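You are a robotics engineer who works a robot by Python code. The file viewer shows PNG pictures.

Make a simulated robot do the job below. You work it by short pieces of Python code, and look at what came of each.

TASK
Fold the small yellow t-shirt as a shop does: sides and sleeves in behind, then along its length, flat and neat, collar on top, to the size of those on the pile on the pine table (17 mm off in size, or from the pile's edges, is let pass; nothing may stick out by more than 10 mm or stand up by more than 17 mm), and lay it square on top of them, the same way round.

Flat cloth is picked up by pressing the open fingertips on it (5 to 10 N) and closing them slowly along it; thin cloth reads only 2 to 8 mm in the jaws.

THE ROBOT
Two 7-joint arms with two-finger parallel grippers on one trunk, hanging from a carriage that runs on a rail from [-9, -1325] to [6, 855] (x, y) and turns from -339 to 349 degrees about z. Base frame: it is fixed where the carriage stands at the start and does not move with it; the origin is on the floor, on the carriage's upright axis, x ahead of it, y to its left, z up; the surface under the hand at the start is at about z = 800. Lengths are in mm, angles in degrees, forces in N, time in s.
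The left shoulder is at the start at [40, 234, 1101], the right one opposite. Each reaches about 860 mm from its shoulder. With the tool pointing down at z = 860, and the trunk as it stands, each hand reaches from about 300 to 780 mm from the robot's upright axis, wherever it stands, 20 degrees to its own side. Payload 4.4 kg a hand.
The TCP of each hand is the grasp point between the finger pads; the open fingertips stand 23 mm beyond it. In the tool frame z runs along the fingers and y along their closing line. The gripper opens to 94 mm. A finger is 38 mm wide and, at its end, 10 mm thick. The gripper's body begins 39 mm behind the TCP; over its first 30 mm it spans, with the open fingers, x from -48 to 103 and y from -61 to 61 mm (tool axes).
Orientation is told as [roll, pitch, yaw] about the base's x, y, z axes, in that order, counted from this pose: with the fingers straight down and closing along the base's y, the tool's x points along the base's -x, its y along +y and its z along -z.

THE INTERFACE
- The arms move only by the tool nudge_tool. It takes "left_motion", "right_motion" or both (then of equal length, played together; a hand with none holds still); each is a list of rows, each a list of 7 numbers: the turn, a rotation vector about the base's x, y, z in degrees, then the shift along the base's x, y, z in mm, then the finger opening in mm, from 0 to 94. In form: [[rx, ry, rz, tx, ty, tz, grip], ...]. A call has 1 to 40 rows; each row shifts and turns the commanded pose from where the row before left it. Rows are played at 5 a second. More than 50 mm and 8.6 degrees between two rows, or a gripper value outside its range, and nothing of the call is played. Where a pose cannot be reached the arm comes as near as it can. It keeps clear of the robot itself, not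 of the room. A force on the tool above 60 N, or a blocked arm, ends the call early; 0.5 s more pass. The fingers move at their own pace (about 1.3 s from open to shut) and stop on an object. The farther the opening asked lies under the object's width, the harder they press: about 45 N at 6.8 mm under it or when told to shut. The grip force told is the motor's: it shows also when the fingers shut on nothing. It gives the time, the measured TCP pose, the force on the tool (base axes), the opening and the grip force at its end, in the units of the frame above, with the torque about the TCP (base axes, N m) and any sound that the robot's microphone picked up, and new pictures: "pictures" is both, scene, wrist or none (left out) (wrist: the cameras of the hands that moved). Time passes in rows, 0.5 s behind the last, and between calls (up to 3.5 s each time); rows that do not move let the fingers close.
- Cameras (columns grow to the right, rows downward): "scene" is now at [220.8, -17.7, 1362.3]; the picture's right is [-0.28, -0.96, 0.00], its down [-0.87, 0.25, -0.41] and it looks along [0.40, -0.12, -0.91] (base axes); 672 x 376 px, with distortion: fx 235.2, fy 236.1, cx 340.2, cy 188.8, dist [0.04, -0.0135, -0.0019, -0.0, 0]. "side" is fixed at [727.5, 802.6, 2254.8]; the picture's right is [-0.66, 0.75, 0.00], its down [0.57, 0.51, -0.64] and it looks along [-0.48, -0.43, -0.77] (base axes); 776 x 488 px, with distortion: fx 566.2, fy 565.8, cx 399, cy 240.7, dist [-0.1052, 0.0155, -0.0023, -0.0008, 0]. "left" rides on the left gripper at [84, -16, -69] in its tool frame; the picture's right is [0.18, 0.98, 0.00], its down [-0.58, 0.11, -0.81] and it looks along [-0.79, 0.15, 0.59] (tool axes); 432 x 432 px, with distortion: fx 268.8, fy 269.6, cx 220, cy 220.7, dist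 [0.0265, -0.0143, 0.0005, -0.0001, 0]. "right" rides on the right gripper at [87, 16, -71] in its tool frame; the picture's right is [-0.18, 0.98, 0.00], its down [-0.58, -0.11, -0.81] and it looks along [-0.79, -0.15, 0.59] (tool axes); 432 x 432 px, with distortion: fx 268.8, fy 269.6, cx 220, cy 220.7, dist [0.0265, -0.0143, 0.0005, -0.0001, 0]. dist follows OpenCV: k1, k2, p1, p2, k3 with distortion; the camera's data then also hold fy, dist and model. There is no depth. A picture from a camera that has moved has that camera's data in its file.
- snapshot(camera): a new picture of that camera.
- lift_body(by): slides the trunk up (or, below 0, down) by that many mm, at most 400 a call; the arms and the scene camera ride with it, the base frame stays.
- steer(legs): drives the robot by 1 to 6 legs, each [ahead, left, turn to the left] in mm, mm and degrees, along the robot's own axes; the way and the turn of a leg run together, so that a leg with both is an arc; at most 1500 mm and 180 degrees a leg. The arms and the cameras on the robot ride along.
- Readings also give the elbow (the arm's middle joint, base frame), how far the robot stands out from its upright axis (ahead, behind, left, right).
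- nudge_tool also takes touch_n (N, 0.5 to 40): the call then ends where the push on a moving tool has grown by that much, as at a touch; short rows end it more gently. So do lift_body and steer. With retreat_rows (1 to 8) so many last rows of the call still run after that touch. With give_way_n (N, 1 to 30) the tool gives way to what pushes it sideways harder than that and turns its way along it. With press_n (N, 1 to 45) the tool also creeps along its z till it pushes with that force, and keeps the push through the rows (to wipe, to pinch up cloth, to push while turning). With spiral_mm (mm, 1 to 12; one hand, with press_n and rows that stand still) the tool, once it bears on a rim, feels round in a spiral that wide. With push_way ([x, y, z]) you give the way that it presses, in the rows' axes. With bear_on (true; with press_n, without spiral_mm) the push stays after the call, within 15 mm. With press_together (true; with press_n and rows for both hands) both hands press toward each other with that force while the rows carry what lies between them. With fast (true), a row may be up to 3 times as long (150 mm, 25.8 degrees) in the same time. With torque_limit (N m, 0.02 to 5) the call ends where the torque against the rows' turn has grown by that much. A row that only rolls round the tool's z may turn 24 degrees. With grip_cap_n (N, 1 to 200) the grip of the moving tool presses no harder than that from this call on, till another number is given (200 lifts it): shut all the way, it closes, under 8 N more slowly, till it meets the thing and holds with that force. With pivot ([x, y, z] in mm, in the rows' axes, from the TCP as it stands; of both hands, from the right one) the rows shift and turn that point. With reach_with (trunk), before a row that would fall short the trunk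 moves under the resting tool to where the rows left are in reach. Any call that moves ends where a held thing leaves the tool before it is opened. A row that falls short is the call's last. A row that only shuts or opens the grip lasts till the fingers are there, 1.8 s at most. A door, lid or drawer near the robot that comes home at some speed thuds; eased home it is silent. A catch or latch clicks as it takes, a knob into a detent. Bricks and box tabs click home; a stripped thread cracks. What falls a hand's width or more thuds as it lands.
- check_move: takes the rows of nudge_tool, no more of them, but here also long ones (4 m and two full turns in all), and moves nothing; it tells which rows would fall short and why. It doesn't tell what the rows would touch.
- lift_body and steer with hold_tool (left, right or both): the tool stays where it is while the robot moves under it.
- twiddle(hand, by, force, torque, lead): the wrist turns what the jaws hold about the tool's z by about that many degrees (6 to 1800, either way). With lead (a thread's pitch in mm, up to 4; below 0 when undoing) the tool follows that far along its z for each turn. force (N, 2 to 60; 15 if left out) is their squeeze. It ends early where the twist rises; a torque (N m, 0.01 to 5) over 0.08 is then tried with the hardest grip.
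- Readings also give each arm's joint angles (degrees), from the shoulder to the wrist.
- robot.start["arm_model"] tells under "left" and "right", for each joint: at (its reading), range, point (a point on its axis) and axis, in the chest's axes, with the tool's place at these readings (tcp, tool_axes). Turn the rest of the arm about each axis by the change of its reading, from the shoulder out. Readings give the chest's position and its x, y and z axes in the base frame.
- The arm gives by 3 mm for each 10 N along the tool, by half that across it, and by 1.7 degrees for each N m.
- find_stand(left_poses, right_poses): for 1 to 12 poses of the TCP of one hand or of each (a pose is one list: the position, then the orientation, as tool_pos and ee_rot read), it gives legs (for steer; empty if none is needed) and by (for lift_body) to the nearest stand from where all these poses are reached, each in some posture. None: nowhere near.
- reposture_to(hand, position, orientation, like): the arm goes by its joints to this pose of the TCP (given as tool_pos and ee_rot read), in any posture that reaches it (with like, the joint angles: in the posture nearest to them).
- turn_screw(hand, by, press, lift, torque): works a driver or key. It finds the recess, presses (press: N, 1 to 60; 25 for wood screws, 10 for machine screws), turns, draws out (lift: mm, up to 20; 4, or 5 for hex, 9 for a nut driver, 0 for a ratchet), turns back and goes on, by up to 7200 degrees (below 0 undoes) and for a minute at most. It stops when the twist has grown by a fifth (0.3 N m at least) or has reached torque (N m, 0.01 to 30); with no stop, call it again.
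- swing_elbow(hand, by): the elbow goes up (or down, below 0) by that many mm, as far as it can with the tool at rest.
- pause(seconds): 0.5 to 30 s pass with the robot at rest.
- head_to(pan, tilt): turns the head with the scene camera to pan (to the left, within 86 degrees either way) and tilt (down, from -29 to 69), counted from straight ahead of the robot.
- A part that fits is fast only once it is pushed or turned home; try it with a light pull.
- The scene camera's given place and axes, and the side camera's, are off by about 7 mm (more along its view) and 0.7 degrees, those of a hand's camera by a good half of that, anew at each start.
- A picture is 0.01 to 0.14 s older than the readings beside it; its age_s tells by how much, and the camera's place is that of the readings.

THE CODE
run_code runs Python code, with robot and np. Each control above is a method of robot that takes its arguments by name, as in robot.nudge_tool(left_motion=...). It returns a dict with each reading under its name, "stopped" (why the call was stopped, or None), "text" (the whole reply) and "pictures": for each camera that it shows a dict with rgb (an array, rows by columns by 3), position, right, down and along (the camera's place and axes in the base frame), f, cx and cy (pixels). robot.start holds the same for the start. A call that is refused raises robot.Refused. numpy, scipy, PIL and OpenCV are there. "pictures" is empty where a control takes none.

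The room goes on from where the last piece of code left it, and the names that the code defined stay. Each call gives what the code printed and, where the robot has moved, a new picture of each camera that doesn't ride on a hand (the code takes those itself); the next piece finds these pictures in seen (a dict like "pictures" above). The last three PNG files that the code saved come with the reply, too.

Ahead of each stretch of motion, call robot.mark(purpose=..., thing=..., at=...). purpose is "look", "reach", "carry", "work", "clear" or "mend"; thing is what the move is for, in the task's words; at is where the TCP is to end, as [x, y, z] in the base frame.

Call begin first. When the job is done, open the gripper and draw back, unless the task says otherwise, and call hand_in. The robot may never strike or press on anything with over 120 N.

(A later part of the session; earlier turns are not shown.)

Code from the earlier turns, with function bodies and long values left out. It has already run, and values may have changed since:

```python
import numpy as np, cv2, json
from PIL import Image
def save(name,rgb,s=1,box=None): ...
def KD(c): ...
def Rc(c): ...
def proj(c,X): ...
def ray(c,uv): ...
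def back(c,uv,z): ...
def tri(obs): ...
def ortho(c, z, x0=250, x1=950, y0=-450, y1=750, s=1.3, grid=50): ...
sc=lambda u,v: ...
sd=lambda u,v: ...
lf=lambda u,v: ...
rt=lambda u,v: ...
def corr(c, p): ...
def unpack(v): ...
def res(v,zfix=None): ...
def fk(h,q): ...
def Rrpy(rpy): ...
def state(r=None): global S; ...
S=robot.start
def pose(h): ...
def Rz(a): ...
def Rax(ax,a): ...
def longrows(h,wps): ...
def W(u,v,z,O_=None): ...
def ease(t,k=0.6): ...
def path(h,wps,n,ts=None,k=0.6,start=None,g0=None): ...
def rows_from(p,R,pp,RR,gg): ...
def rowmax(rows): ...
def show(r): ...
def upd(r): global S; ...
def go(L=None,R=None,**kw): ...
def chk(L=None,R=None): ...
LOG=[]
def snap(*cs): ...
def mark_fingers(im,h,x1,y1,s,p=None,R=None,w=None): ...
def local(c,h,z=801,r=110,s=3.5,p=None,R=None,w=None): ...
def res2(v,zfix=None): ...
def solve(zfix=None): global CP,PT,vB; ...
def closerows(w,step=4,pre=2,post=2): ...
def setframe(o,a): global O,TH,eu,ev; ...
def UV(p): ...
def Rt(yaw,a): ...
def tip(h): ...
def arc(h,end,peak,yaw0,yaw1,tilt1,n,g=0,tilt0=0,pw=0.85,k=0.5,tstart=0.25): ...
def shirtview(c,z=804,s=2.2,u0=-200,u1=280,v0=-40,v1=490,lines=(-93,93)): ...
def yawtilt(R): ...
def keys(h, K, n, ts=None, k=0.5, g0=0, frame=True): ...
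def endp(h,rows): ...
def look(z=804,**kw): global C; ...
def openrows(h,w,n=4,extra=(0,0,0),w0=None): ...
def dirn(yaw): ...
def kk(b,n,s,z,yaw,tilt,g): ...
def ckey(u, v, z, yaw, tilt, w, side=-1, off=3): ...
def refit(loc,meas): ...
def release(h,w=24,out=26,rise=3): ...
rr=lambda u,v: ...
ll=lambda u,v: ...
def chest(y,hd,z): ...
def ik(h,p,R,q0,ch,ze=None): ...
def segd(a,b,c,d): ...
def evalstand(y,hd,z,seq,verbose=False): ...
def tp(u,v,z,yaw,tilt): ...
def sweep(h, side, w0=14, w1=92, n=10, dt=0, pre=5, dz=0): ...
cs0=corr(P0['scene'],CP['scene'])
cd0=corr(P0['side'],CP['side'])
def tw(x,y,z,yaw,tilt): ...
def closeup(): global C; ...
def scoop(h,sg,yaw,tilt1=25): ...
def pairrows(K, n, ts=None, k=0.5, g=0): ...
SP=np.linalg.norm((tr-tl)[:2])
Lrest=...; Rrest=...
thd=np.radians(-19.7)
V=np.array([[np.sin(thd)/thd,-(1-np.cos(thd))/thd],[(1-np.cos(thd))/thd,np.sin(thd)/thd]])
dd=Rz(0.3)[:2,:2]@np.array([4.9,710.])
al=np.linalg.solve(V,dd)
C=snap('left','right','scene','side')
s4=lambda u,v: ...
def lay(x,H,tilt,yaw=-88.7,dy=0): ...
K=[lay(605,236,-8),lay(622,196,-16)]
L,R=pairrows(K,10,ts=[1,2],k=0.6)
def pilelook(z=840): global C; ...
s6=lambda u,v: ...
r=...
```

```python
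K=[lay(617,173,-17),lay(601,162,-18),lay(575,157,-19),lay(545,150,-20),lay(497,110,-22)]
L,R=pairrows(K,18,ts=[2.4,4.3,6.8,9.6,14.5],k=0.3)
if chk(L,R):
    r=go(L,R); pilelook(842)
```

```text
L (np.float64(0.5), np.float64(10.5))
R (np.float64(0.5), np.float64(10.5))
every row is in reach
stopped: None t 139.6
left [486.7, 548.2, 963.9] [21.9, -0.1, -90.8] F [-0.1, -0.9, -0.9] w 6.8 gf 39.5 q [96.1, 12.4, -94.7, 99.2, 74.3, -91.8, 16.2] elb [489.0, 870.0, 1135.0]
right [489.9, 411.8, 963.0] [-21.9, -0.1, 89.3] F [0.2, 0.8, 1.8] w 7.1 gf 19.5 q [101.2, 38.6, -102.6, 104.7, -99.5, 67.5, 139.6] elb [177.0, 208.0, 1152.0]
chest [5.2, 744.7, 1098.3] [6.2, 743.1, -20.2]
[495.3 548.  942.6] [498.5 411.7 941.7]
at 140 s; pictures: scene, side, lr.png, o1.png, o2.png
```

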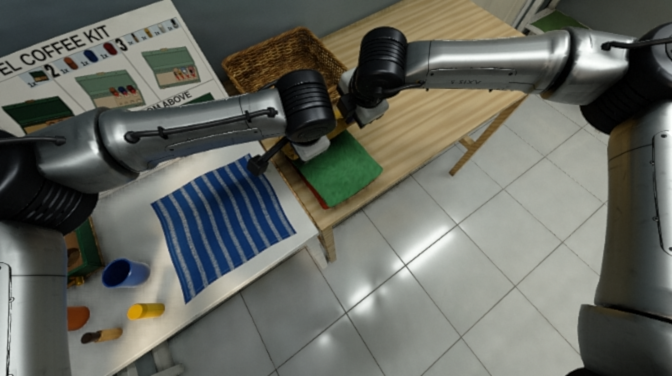

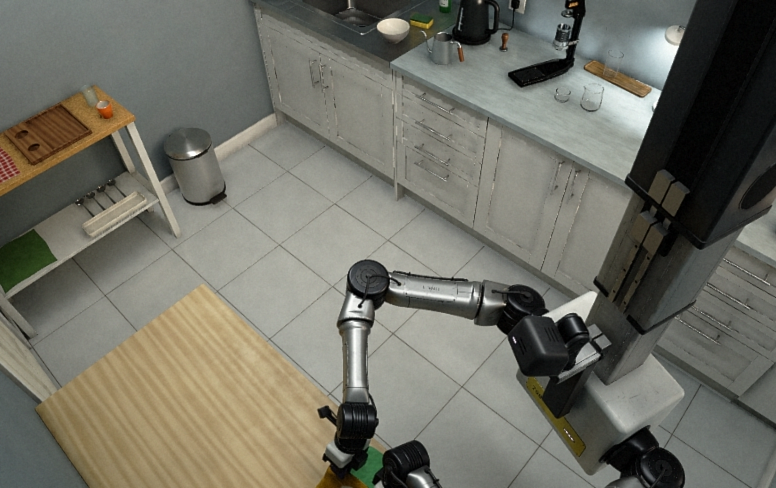

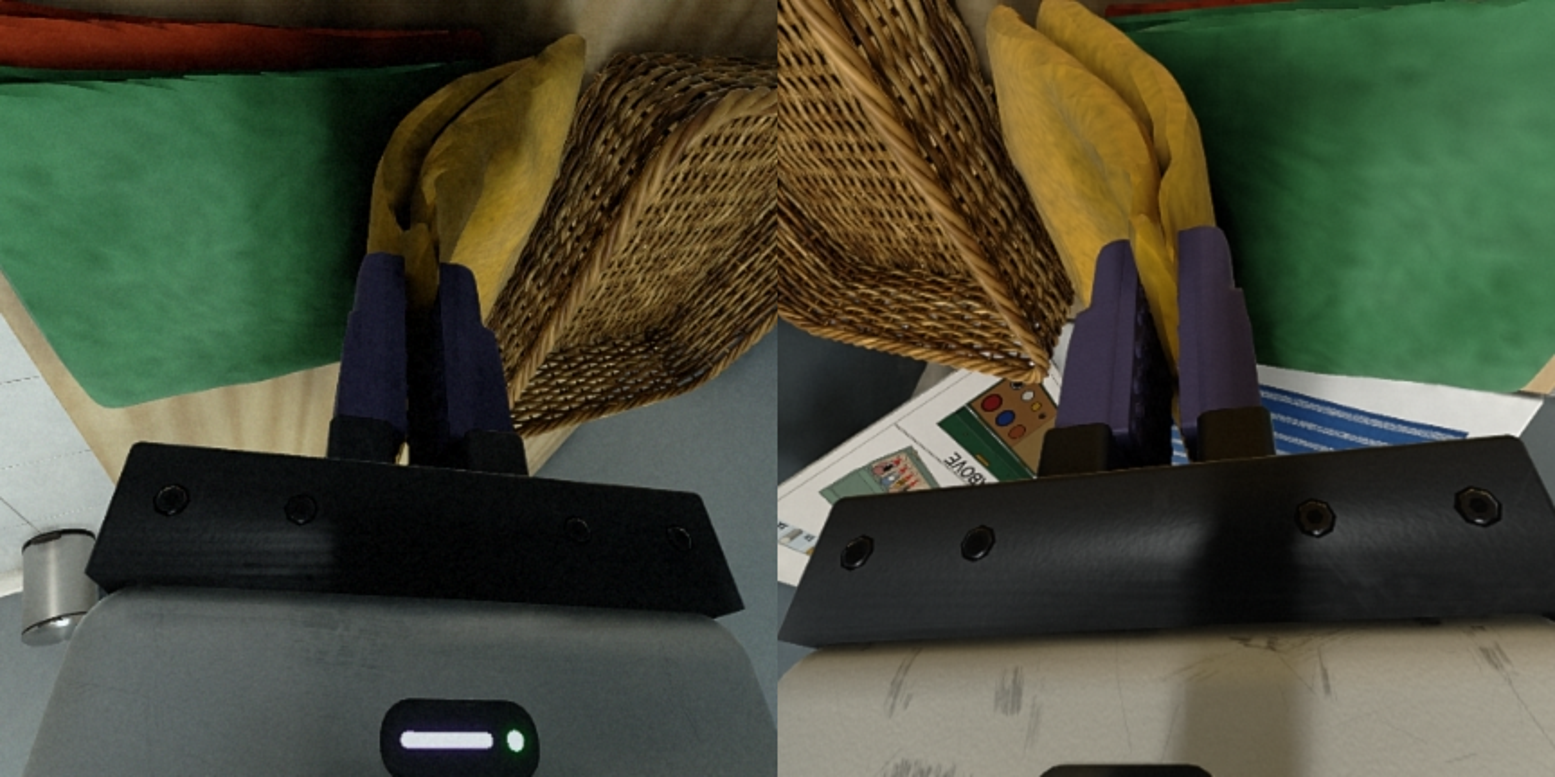

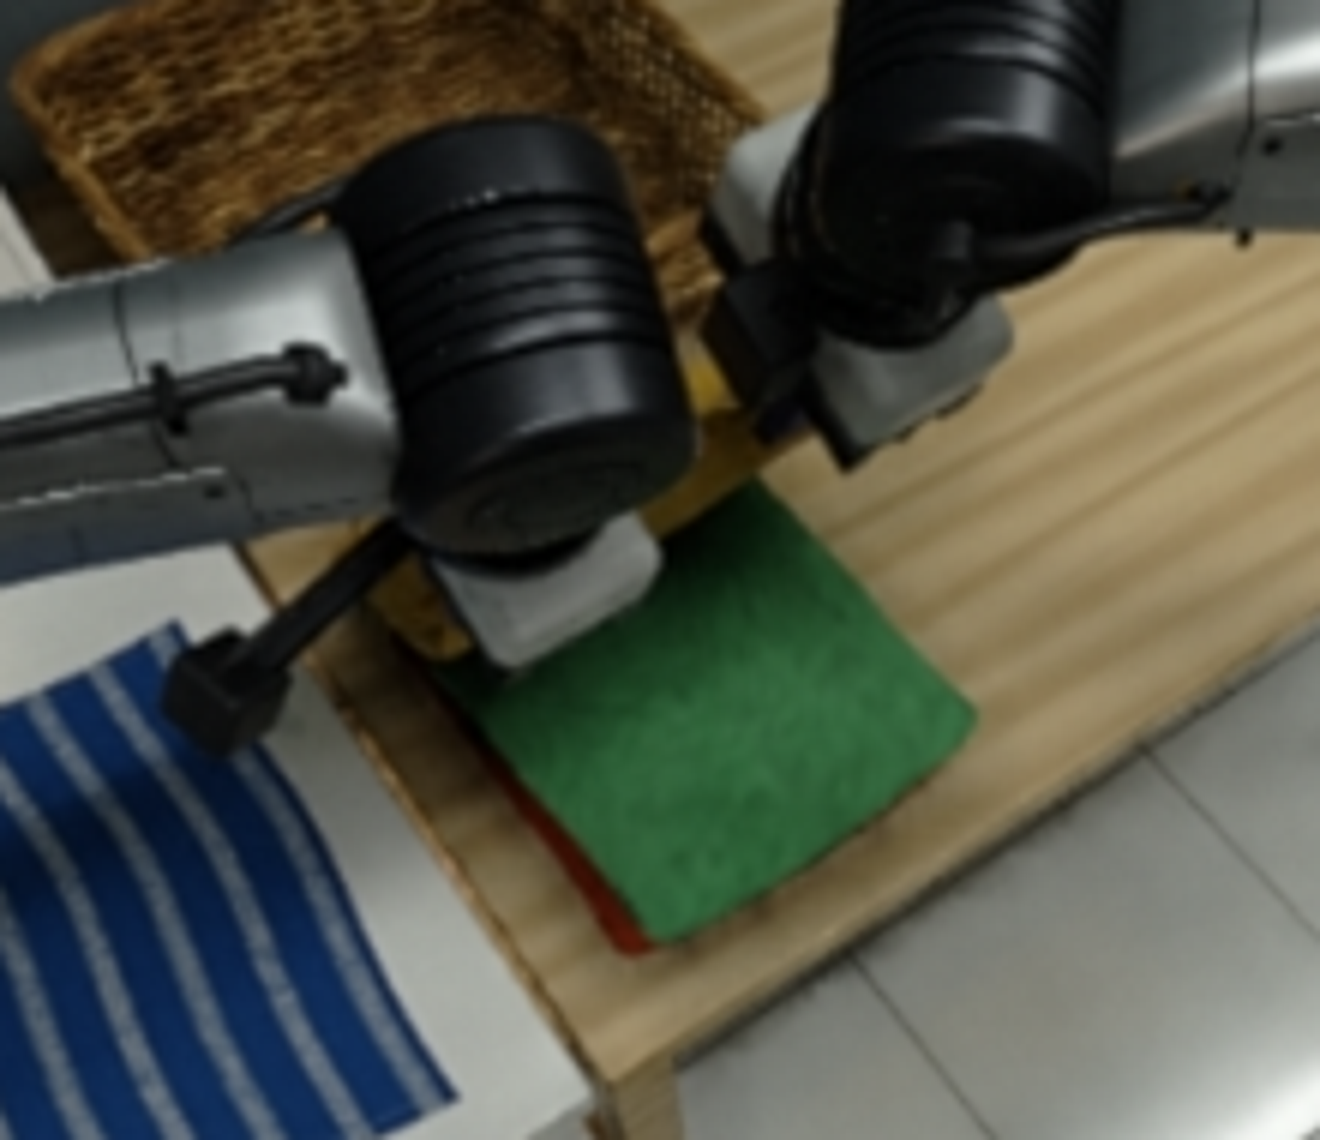

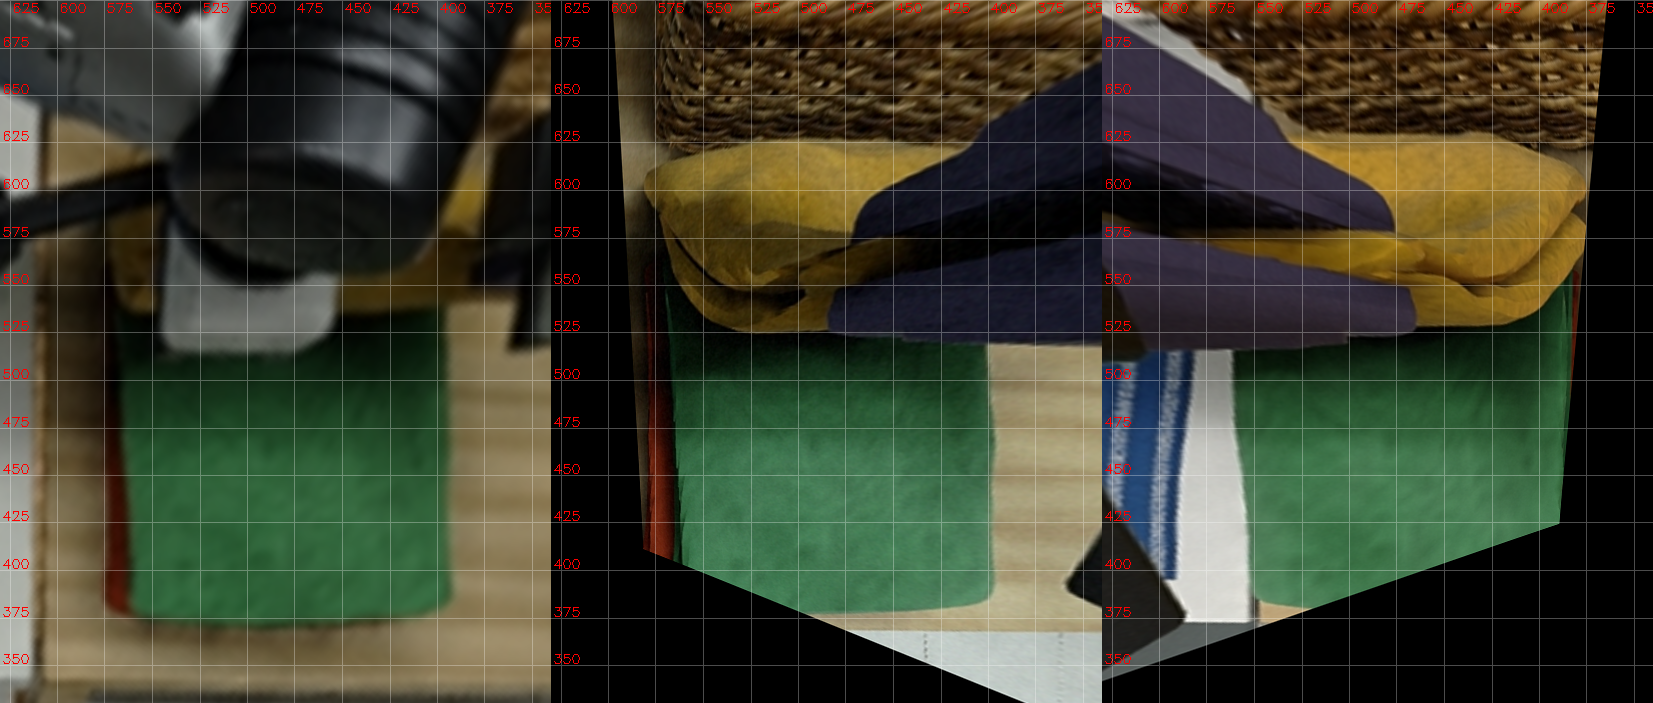

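```python
K=[lay(445,62,-25,dy=2),lay(410,32,-28,dy=2.5),lay(392,18,-30,dy=2.5)]
L,R=pairrows(K,14,ts=[4.5,7.7,9.5],k=0.5)
if chk(L,R):
    r=go(L,R); pilelook(842)
```

```text
L (np.float64(0.8), np.float64(13.3))
R (np.float64(0.8), np.float64(13.3))
every row is in reach
stopped: None t 142.8
left [382.5, 547.4, 873.4] [30.8, 0.0, -90.7] F [5.3, 0.5, 9.5] w 7.1 gf 41.2 q [89.0, 3.4, -104.3, 111.5, 59.9, -96.8, 39.7] elb [473.0, 813.0, 1088.0]
right [385.1, 411.5, 873.0] [-30.6, 0.2, 89.6] F [3.9, 0.3, 6.6] w 7.8 gf 23.2 q [90.9, 51.7, -108.3, 128.2, -129.9, 62.0, 158.6] elb [106.0, 164.0, 1097.0]
chest [6.8, 744.5, 1102.7] [6.2, 743.2, -20.1]
[394.3 547.3 853.6] [396.8 411.3 853.2]
at 143 s; pictures: scene, side, lr.png, o1.png, o2.png
```

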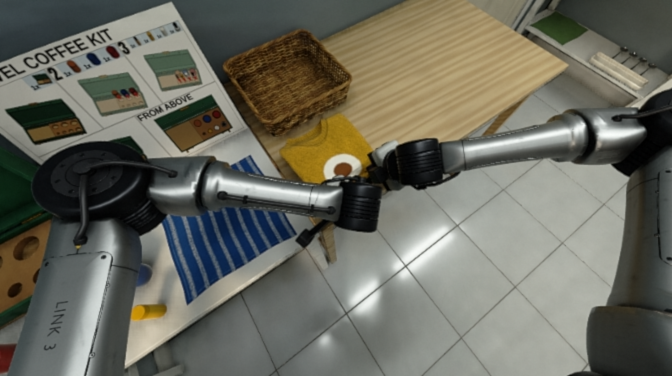

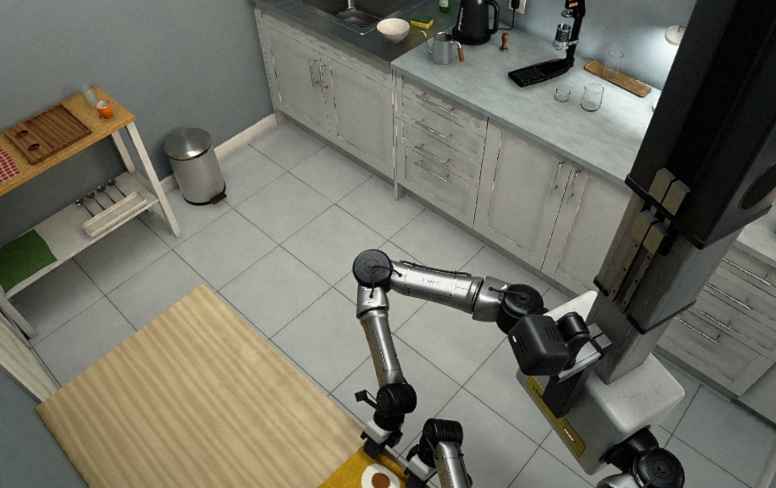

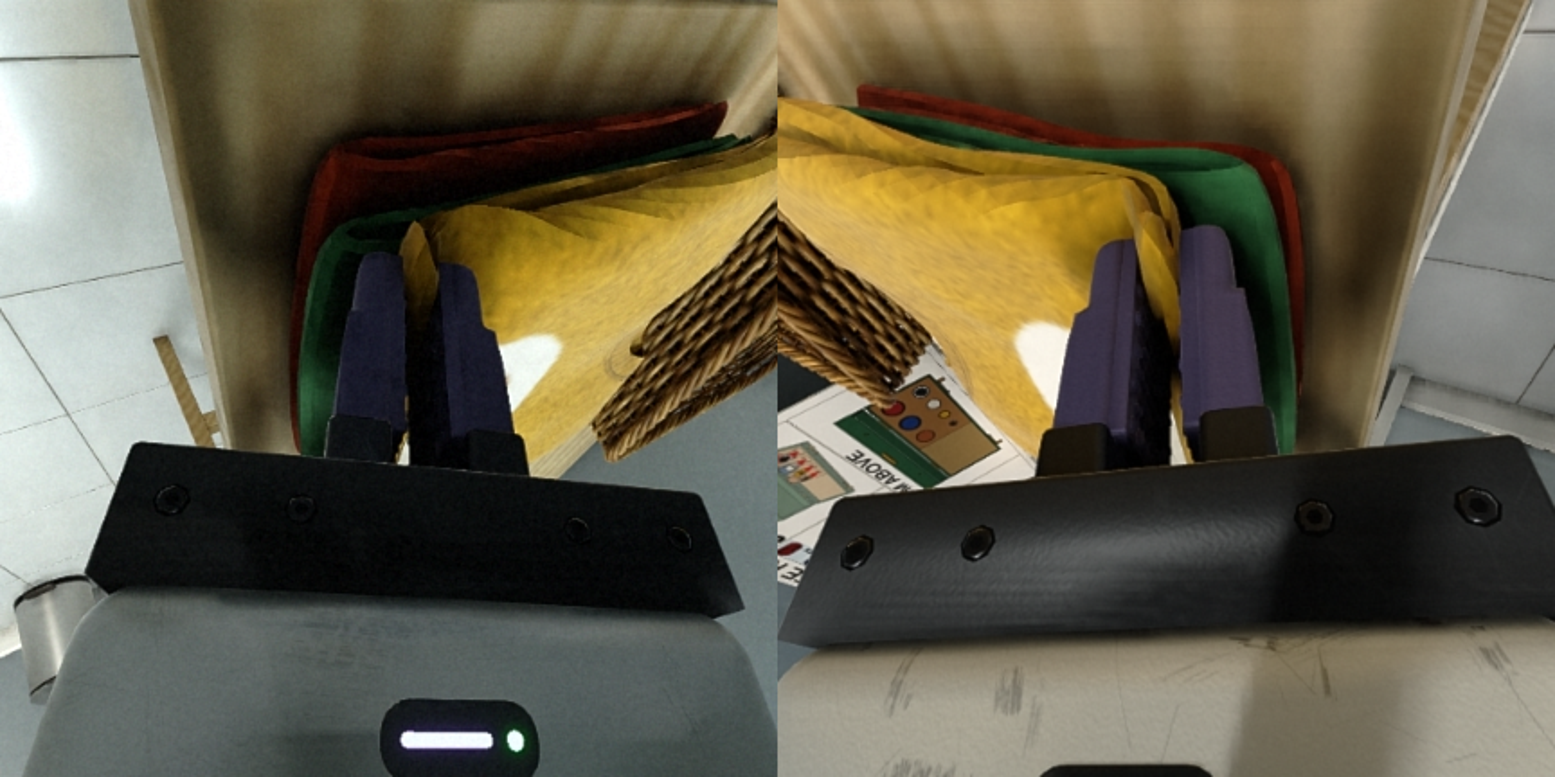

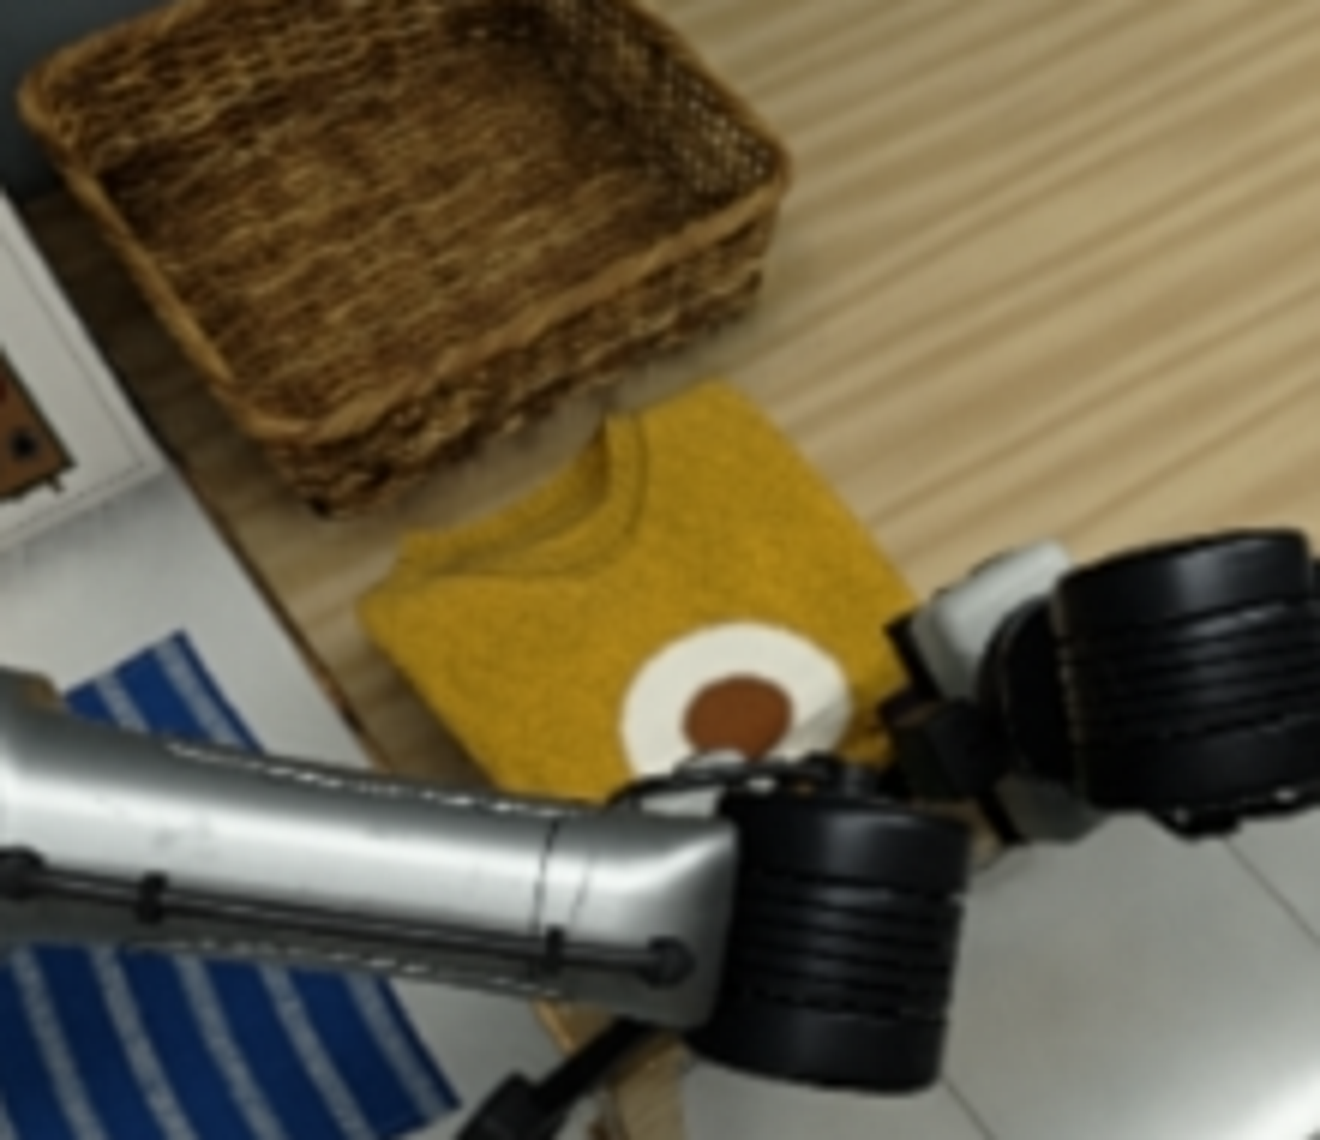

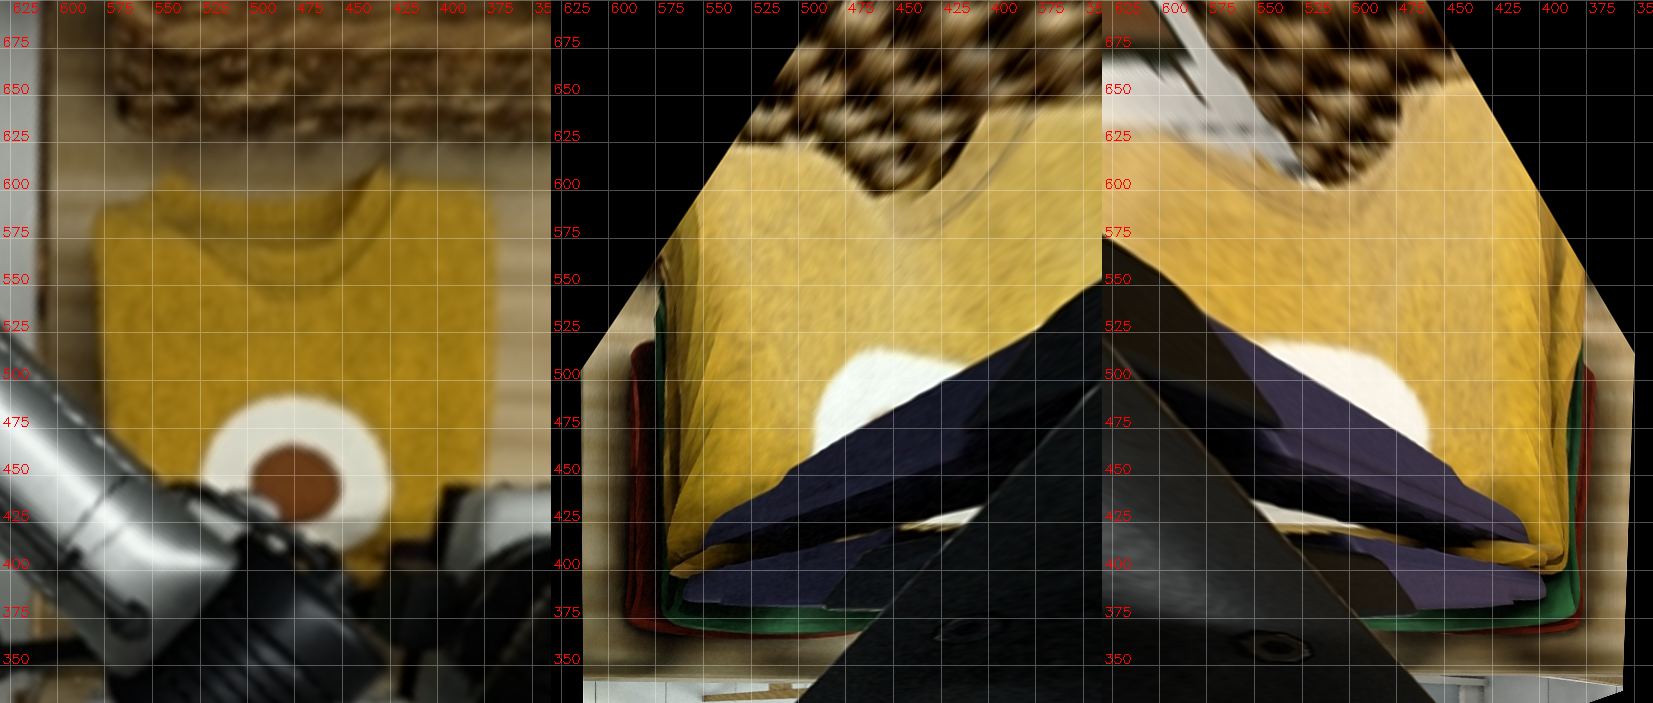

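```python
def edges(c,z,col,xs,y0=350,y1=610):
    im=ortho(c,z,350,640,y0,y1,2,0); hsv=cv2.cvtColor(im,cv2.COLOR_RGB2HSV).astype(int)
    m=((hsv[...,0]>15)&(hsv[...,0]<32)&(hsv[...,1]>175)) if col=='y' else ((hsv[...,0]>50)&(hsv[...,0]<90)&(hsv[...,1]>70))
    out=[]
    for x in xs:
        i=np.where(m[int((640-x)*2)])[0]
        if len(i): out.append((x,float(y1-i.max()/2),float(y1-i.min()/2),float((i.max()-i.min())/2)))
    return out
Cg=[o for o in LOG if 'scene' in o and o['scene']['position'][1]>600][1]
print('green',edges(Cg['scene'],831,'g',[395,430,470,510,550,565]))
print('yellow',edges(C['scene'],852,'y',[460,490,520,550,575]))
sdn=snap('side')['side']
print('side yellow right edge',edges(sdn,850,'y',[450,490,520,550]),' side green right edge',edges(cd0,830,'g',[400,450,490]))
```

```text
green [(395, 388.5, 558.0, 169.5), (430, 390.5, 558.5, 168.0), (470, 390.0, 562.0, 172.0), (510, 391.0, 564.5, 173.5), (550, 393.0, 568.0, 175.0), (565, 393.0, 568.0, 175.0)]
yellow [(460, 380.0, 563.5, 183.5), (490, 378.0, 581.5, 203.5), (520, 376.5, 582.0, 205.5), (550, 376.5, 583.5, 207.0), (575, 377.5, 580.0, 202.5)]
side yellow right edge [(450, 381.0, 429.0, 48.0), (490, 378.0, 442.0, 64.0), (520, 377.5, 408.0, 30.5)]  side green right edge [(400, 389.0, 536.0, 147.0), (450, 390.0, 478.5, 88.5), (490, 390.0, 433.0, 43.0)]
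at 143 s; pictures: none, as the robot has not moved
```

```python
import inspect
pilelook(850)
C2=snap('side'); save('o3.png',C2['side']['rgb'],1.6)
print({k:v for k,v in S.items() if k not in('pictures','text')})
```

```text
[394.3 547.3 853.6] [396.8 411.3 853.2]
{'stopped': None, 'clock': 142.8, 'left_tool_pos': [382.5, 547.4, 873.4], 'left_ee_rot': [30.8, 0.0, -90.7], 'left_force': [5.3, 0.5, 9.5], 'left_ft_torque': [0.15, 0.11, 0.16], 'left_gripper_width': 7.1, 'left_grip_force': 41.2, 'left_joint angles': [89.0, 3.4, -104.3, 111.5, 59.9, -96.8, 39.7], 'left_elbow': [473.0, 813.0, 1088.0], 'right_tool_pos': [385.1, 411.5, 873.0], 'right_ee_rot': [-30.6, 0.2, 89.6], 'right_force': [3.9, 0.3, 6.6], 'right_ft_torque': [0.33, 0.09, -0.03], 'right_gripper_width': 7.8, 'right_grip_force': 23.2, 'right_joint angles': [90.9, 51.7, -108.3, 128.2, -129.9, 62.0, 158.6], 'right_elbow': [106.0, 164.0, 1097.0], 'trunk travel left (down, up)': [-315.0, 455.0], 'robot x, y, heading': [6.2, 743.2, -20.1], 'stands out': [500.0, 90.0, 300.0, 580.0], 'chest position': [6.8, 744.5, 1102.7], 'chest axes': [[0.9382, -0.3461, 0.0015], [0.3461, 0.9382, 0.0004], [-0.0015, 0.0001, 1.0]], 'head pan, tilt': [-14.9, 65.9], 'arm_model': {'left': {'at': [119.07, 37.31, -104.91, 78.12, 111.69, -97.9, 39.36], 'range': [[-66.0, 170.0], [-23.0, 147.0], [-147.0, 147.0], [2.0, 144.0], [-164.0, 164.0], [-115.0, 115.0], [-172.0, 172.0]], 'point': [[40.0, 161.4, 0.0], [40.0, 234.3, 0.0], [118.1, 302.5, 43.4], [320.3, 437.3, 146.6], [417.3, 395.5, 172.4], [586.9, 256.6, 203.0], [586.9, 256.6, 148.0]], 'axis': [[0.0, -1.0, 0.0], [-0.4859, 0.0, 0.874], [-0.6952, -0.6062, -0.3864], [0.3332, 0.2046, -0.9204], [-0.7664, 0.6273, -0.138], [-0.6334, -0.7738, 0.0002], [-0.0002, 0.0005, 1.0]], 'slides': [False, False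, False, False, False, False, False], 'tcp': [586.9, 256.5, 41.0], 'tool_axes': [[-1.0, -0.0011, -0.0002], [-0.0011, 1.0, -0.0005], [0.0002, -0.0005, -1.0]]}, 'right': {'at': [108.65, 35.12, -94.23, 82.46, -75.71, 98.4, -132.16], 'range': [[-66.0, 170.0], [-23.0, 147.0], [-147.0, 147.0], [2.0, 144.0], [-164.0, 164.0], [-115.0, 115.0], [-172.0, 172.0]], 'point': [[40.0, -161.4, 0.0], [40.0, -234.4, 0.0], [127.1, -299.0, 29.4], [348.0, -424.3, 101.5], [438.8, -369.1, 124.5], [585.8, -206.9, 157.0], [585.9, -206.9, 102.0]], 'axis': [[0.0, -1.0, 0.0], [0.3198, 0.0, -0.9475], [0.775, -0.5754, 0.2616], [-0.2787, 0.0604, 0.9585], [0.6641, 0.7331, 0.1469], [-0.7411, 0.6714, -0.0003], [0.0008, 0.0004, -1.0]], 'slides': [False, False, False, False, False, False, False], 'tcp': [585.9, -206.8, -5.0], 'tool_axes': [[-1.0, 0.0003, -0.0008], [0.0003, 1.0, 0.0004], [0.0008, 0.0004, -1.0]]}}, "left joints allow a turn about the tool's z of": [220.0, -140.0], "right joints allow a turn about the tool's z of": [20.0, -350.0], 'left_mean force': [1.22, -2.08, 5.49], 'right_mean force': [-1.86, -3.03, 7.92]}
at 143 s; pictures: o1.png, o2.png, o3.png
```

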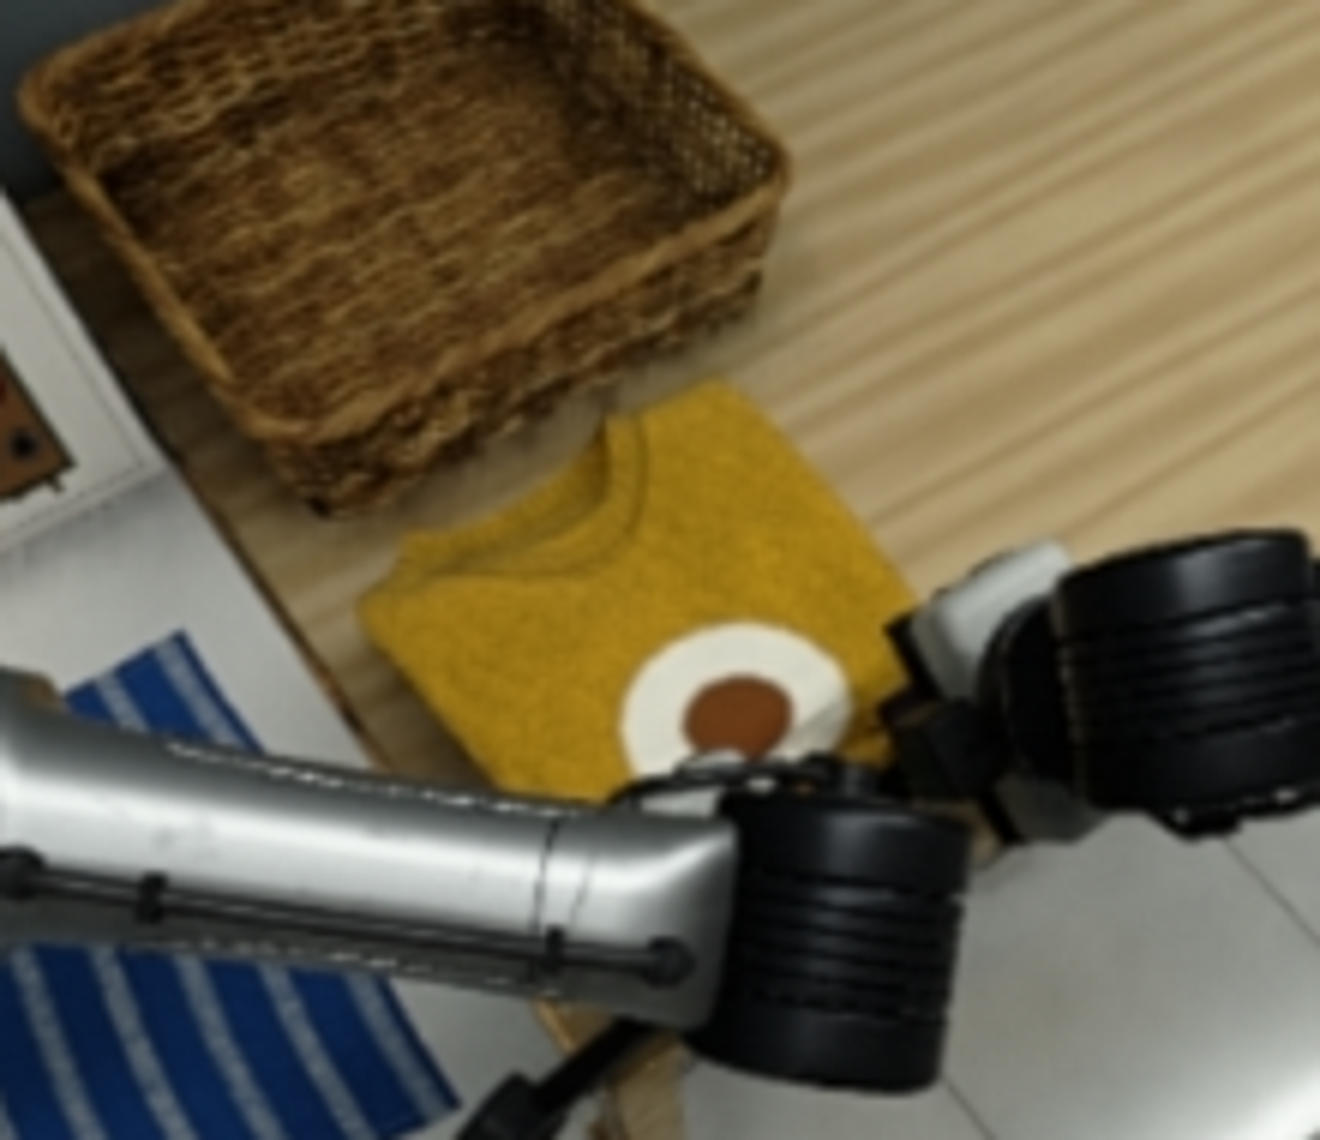

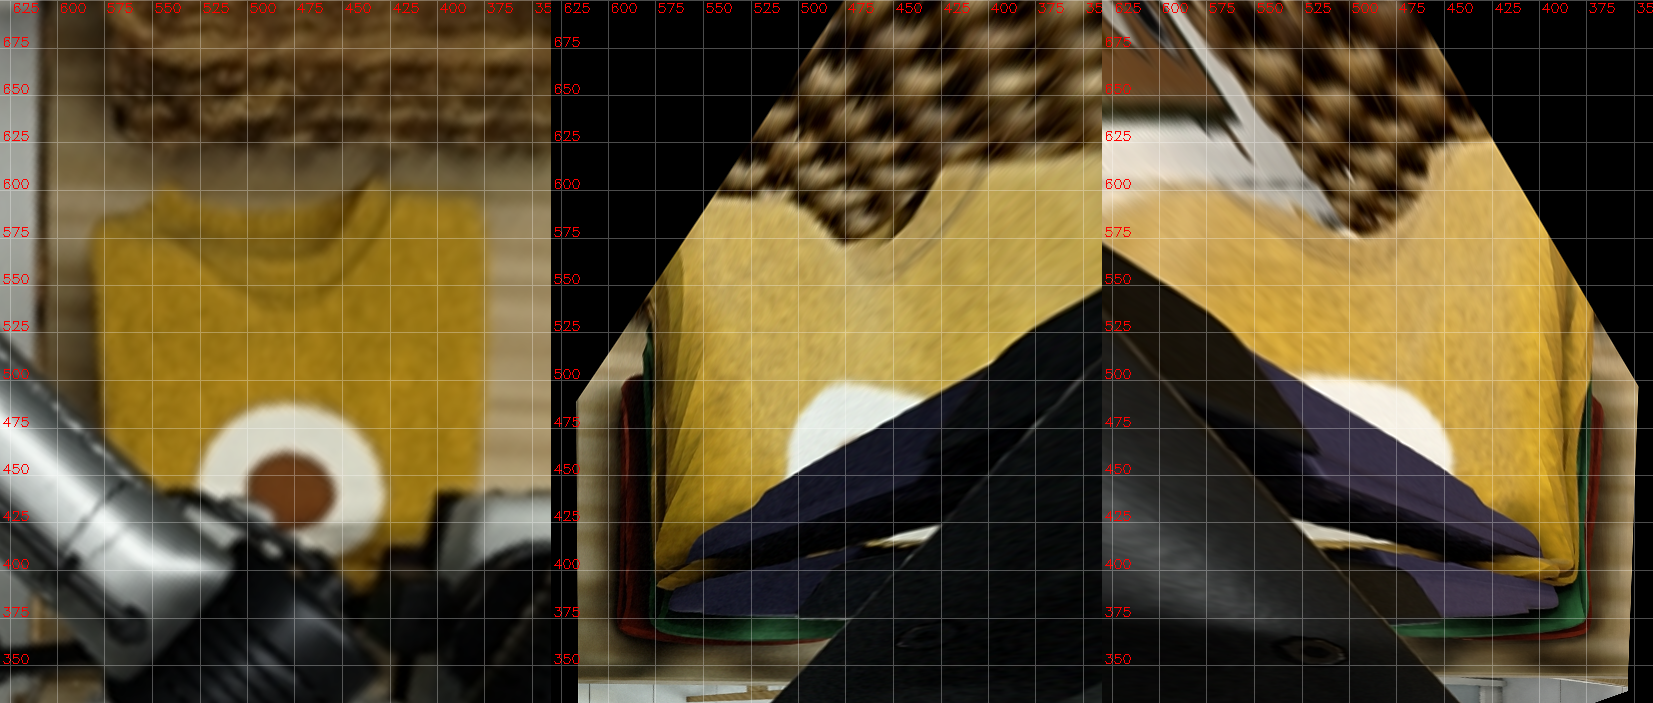

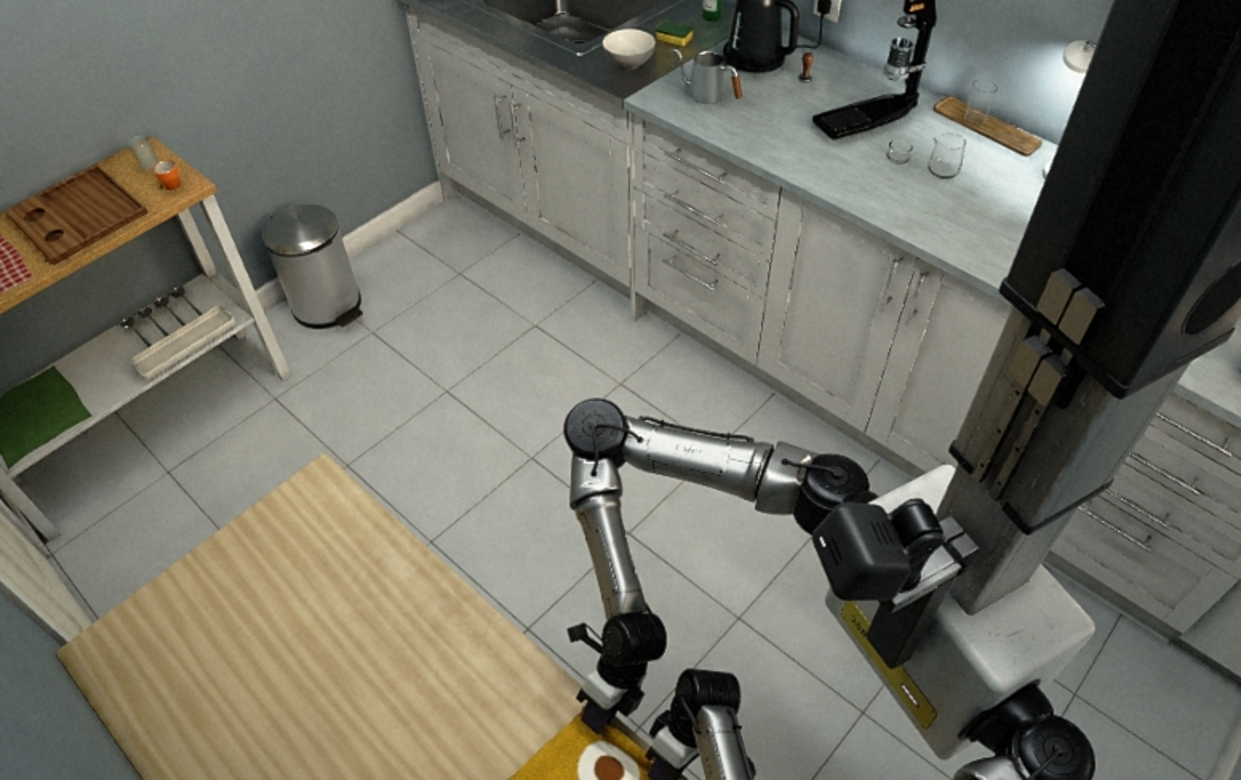

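```python
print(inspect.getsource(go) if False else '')
K=[lay(432,66,-24),lay(492,155,-12),lay(535,248,0)]
L,R_=pairrows(K,13,ts=[1,2.1,3.1],k=0.5)
print(np.round(np.abs(np.array(L)).max(0),1),np.round(np.abs(np.array(R_)).max(0),1))
chk(L,R_)
robot.mark(purpose="mend",thing="yellow t-shirt, too wide: lift it off the pile",at=[535,548,1103])
r=go(L,R_)
pilelook(838)
```

```text
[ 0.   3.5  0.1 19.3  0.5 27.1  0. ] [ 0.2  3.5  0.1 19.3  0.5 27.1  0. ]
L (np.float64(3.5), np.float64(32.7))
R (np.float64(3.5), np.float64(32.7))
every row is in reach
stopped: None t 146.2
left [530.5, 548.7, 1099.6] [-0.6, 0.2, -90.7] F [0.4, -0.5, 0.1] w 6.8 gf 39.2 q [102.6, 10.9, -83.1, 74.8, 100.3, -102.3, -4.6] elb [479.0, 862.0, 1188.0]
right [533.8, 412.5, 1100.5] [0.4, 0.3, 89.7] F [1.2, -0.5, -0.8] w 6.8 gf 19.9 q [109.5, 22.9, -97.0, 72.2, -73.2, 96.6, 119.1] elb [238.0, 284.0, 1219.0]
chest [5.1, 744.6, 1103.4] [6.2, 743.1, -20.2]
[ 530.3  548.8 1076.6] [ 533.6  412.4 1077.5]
at 146 s; pictures: scene, side, lr.png, o1.png, o2.png
```

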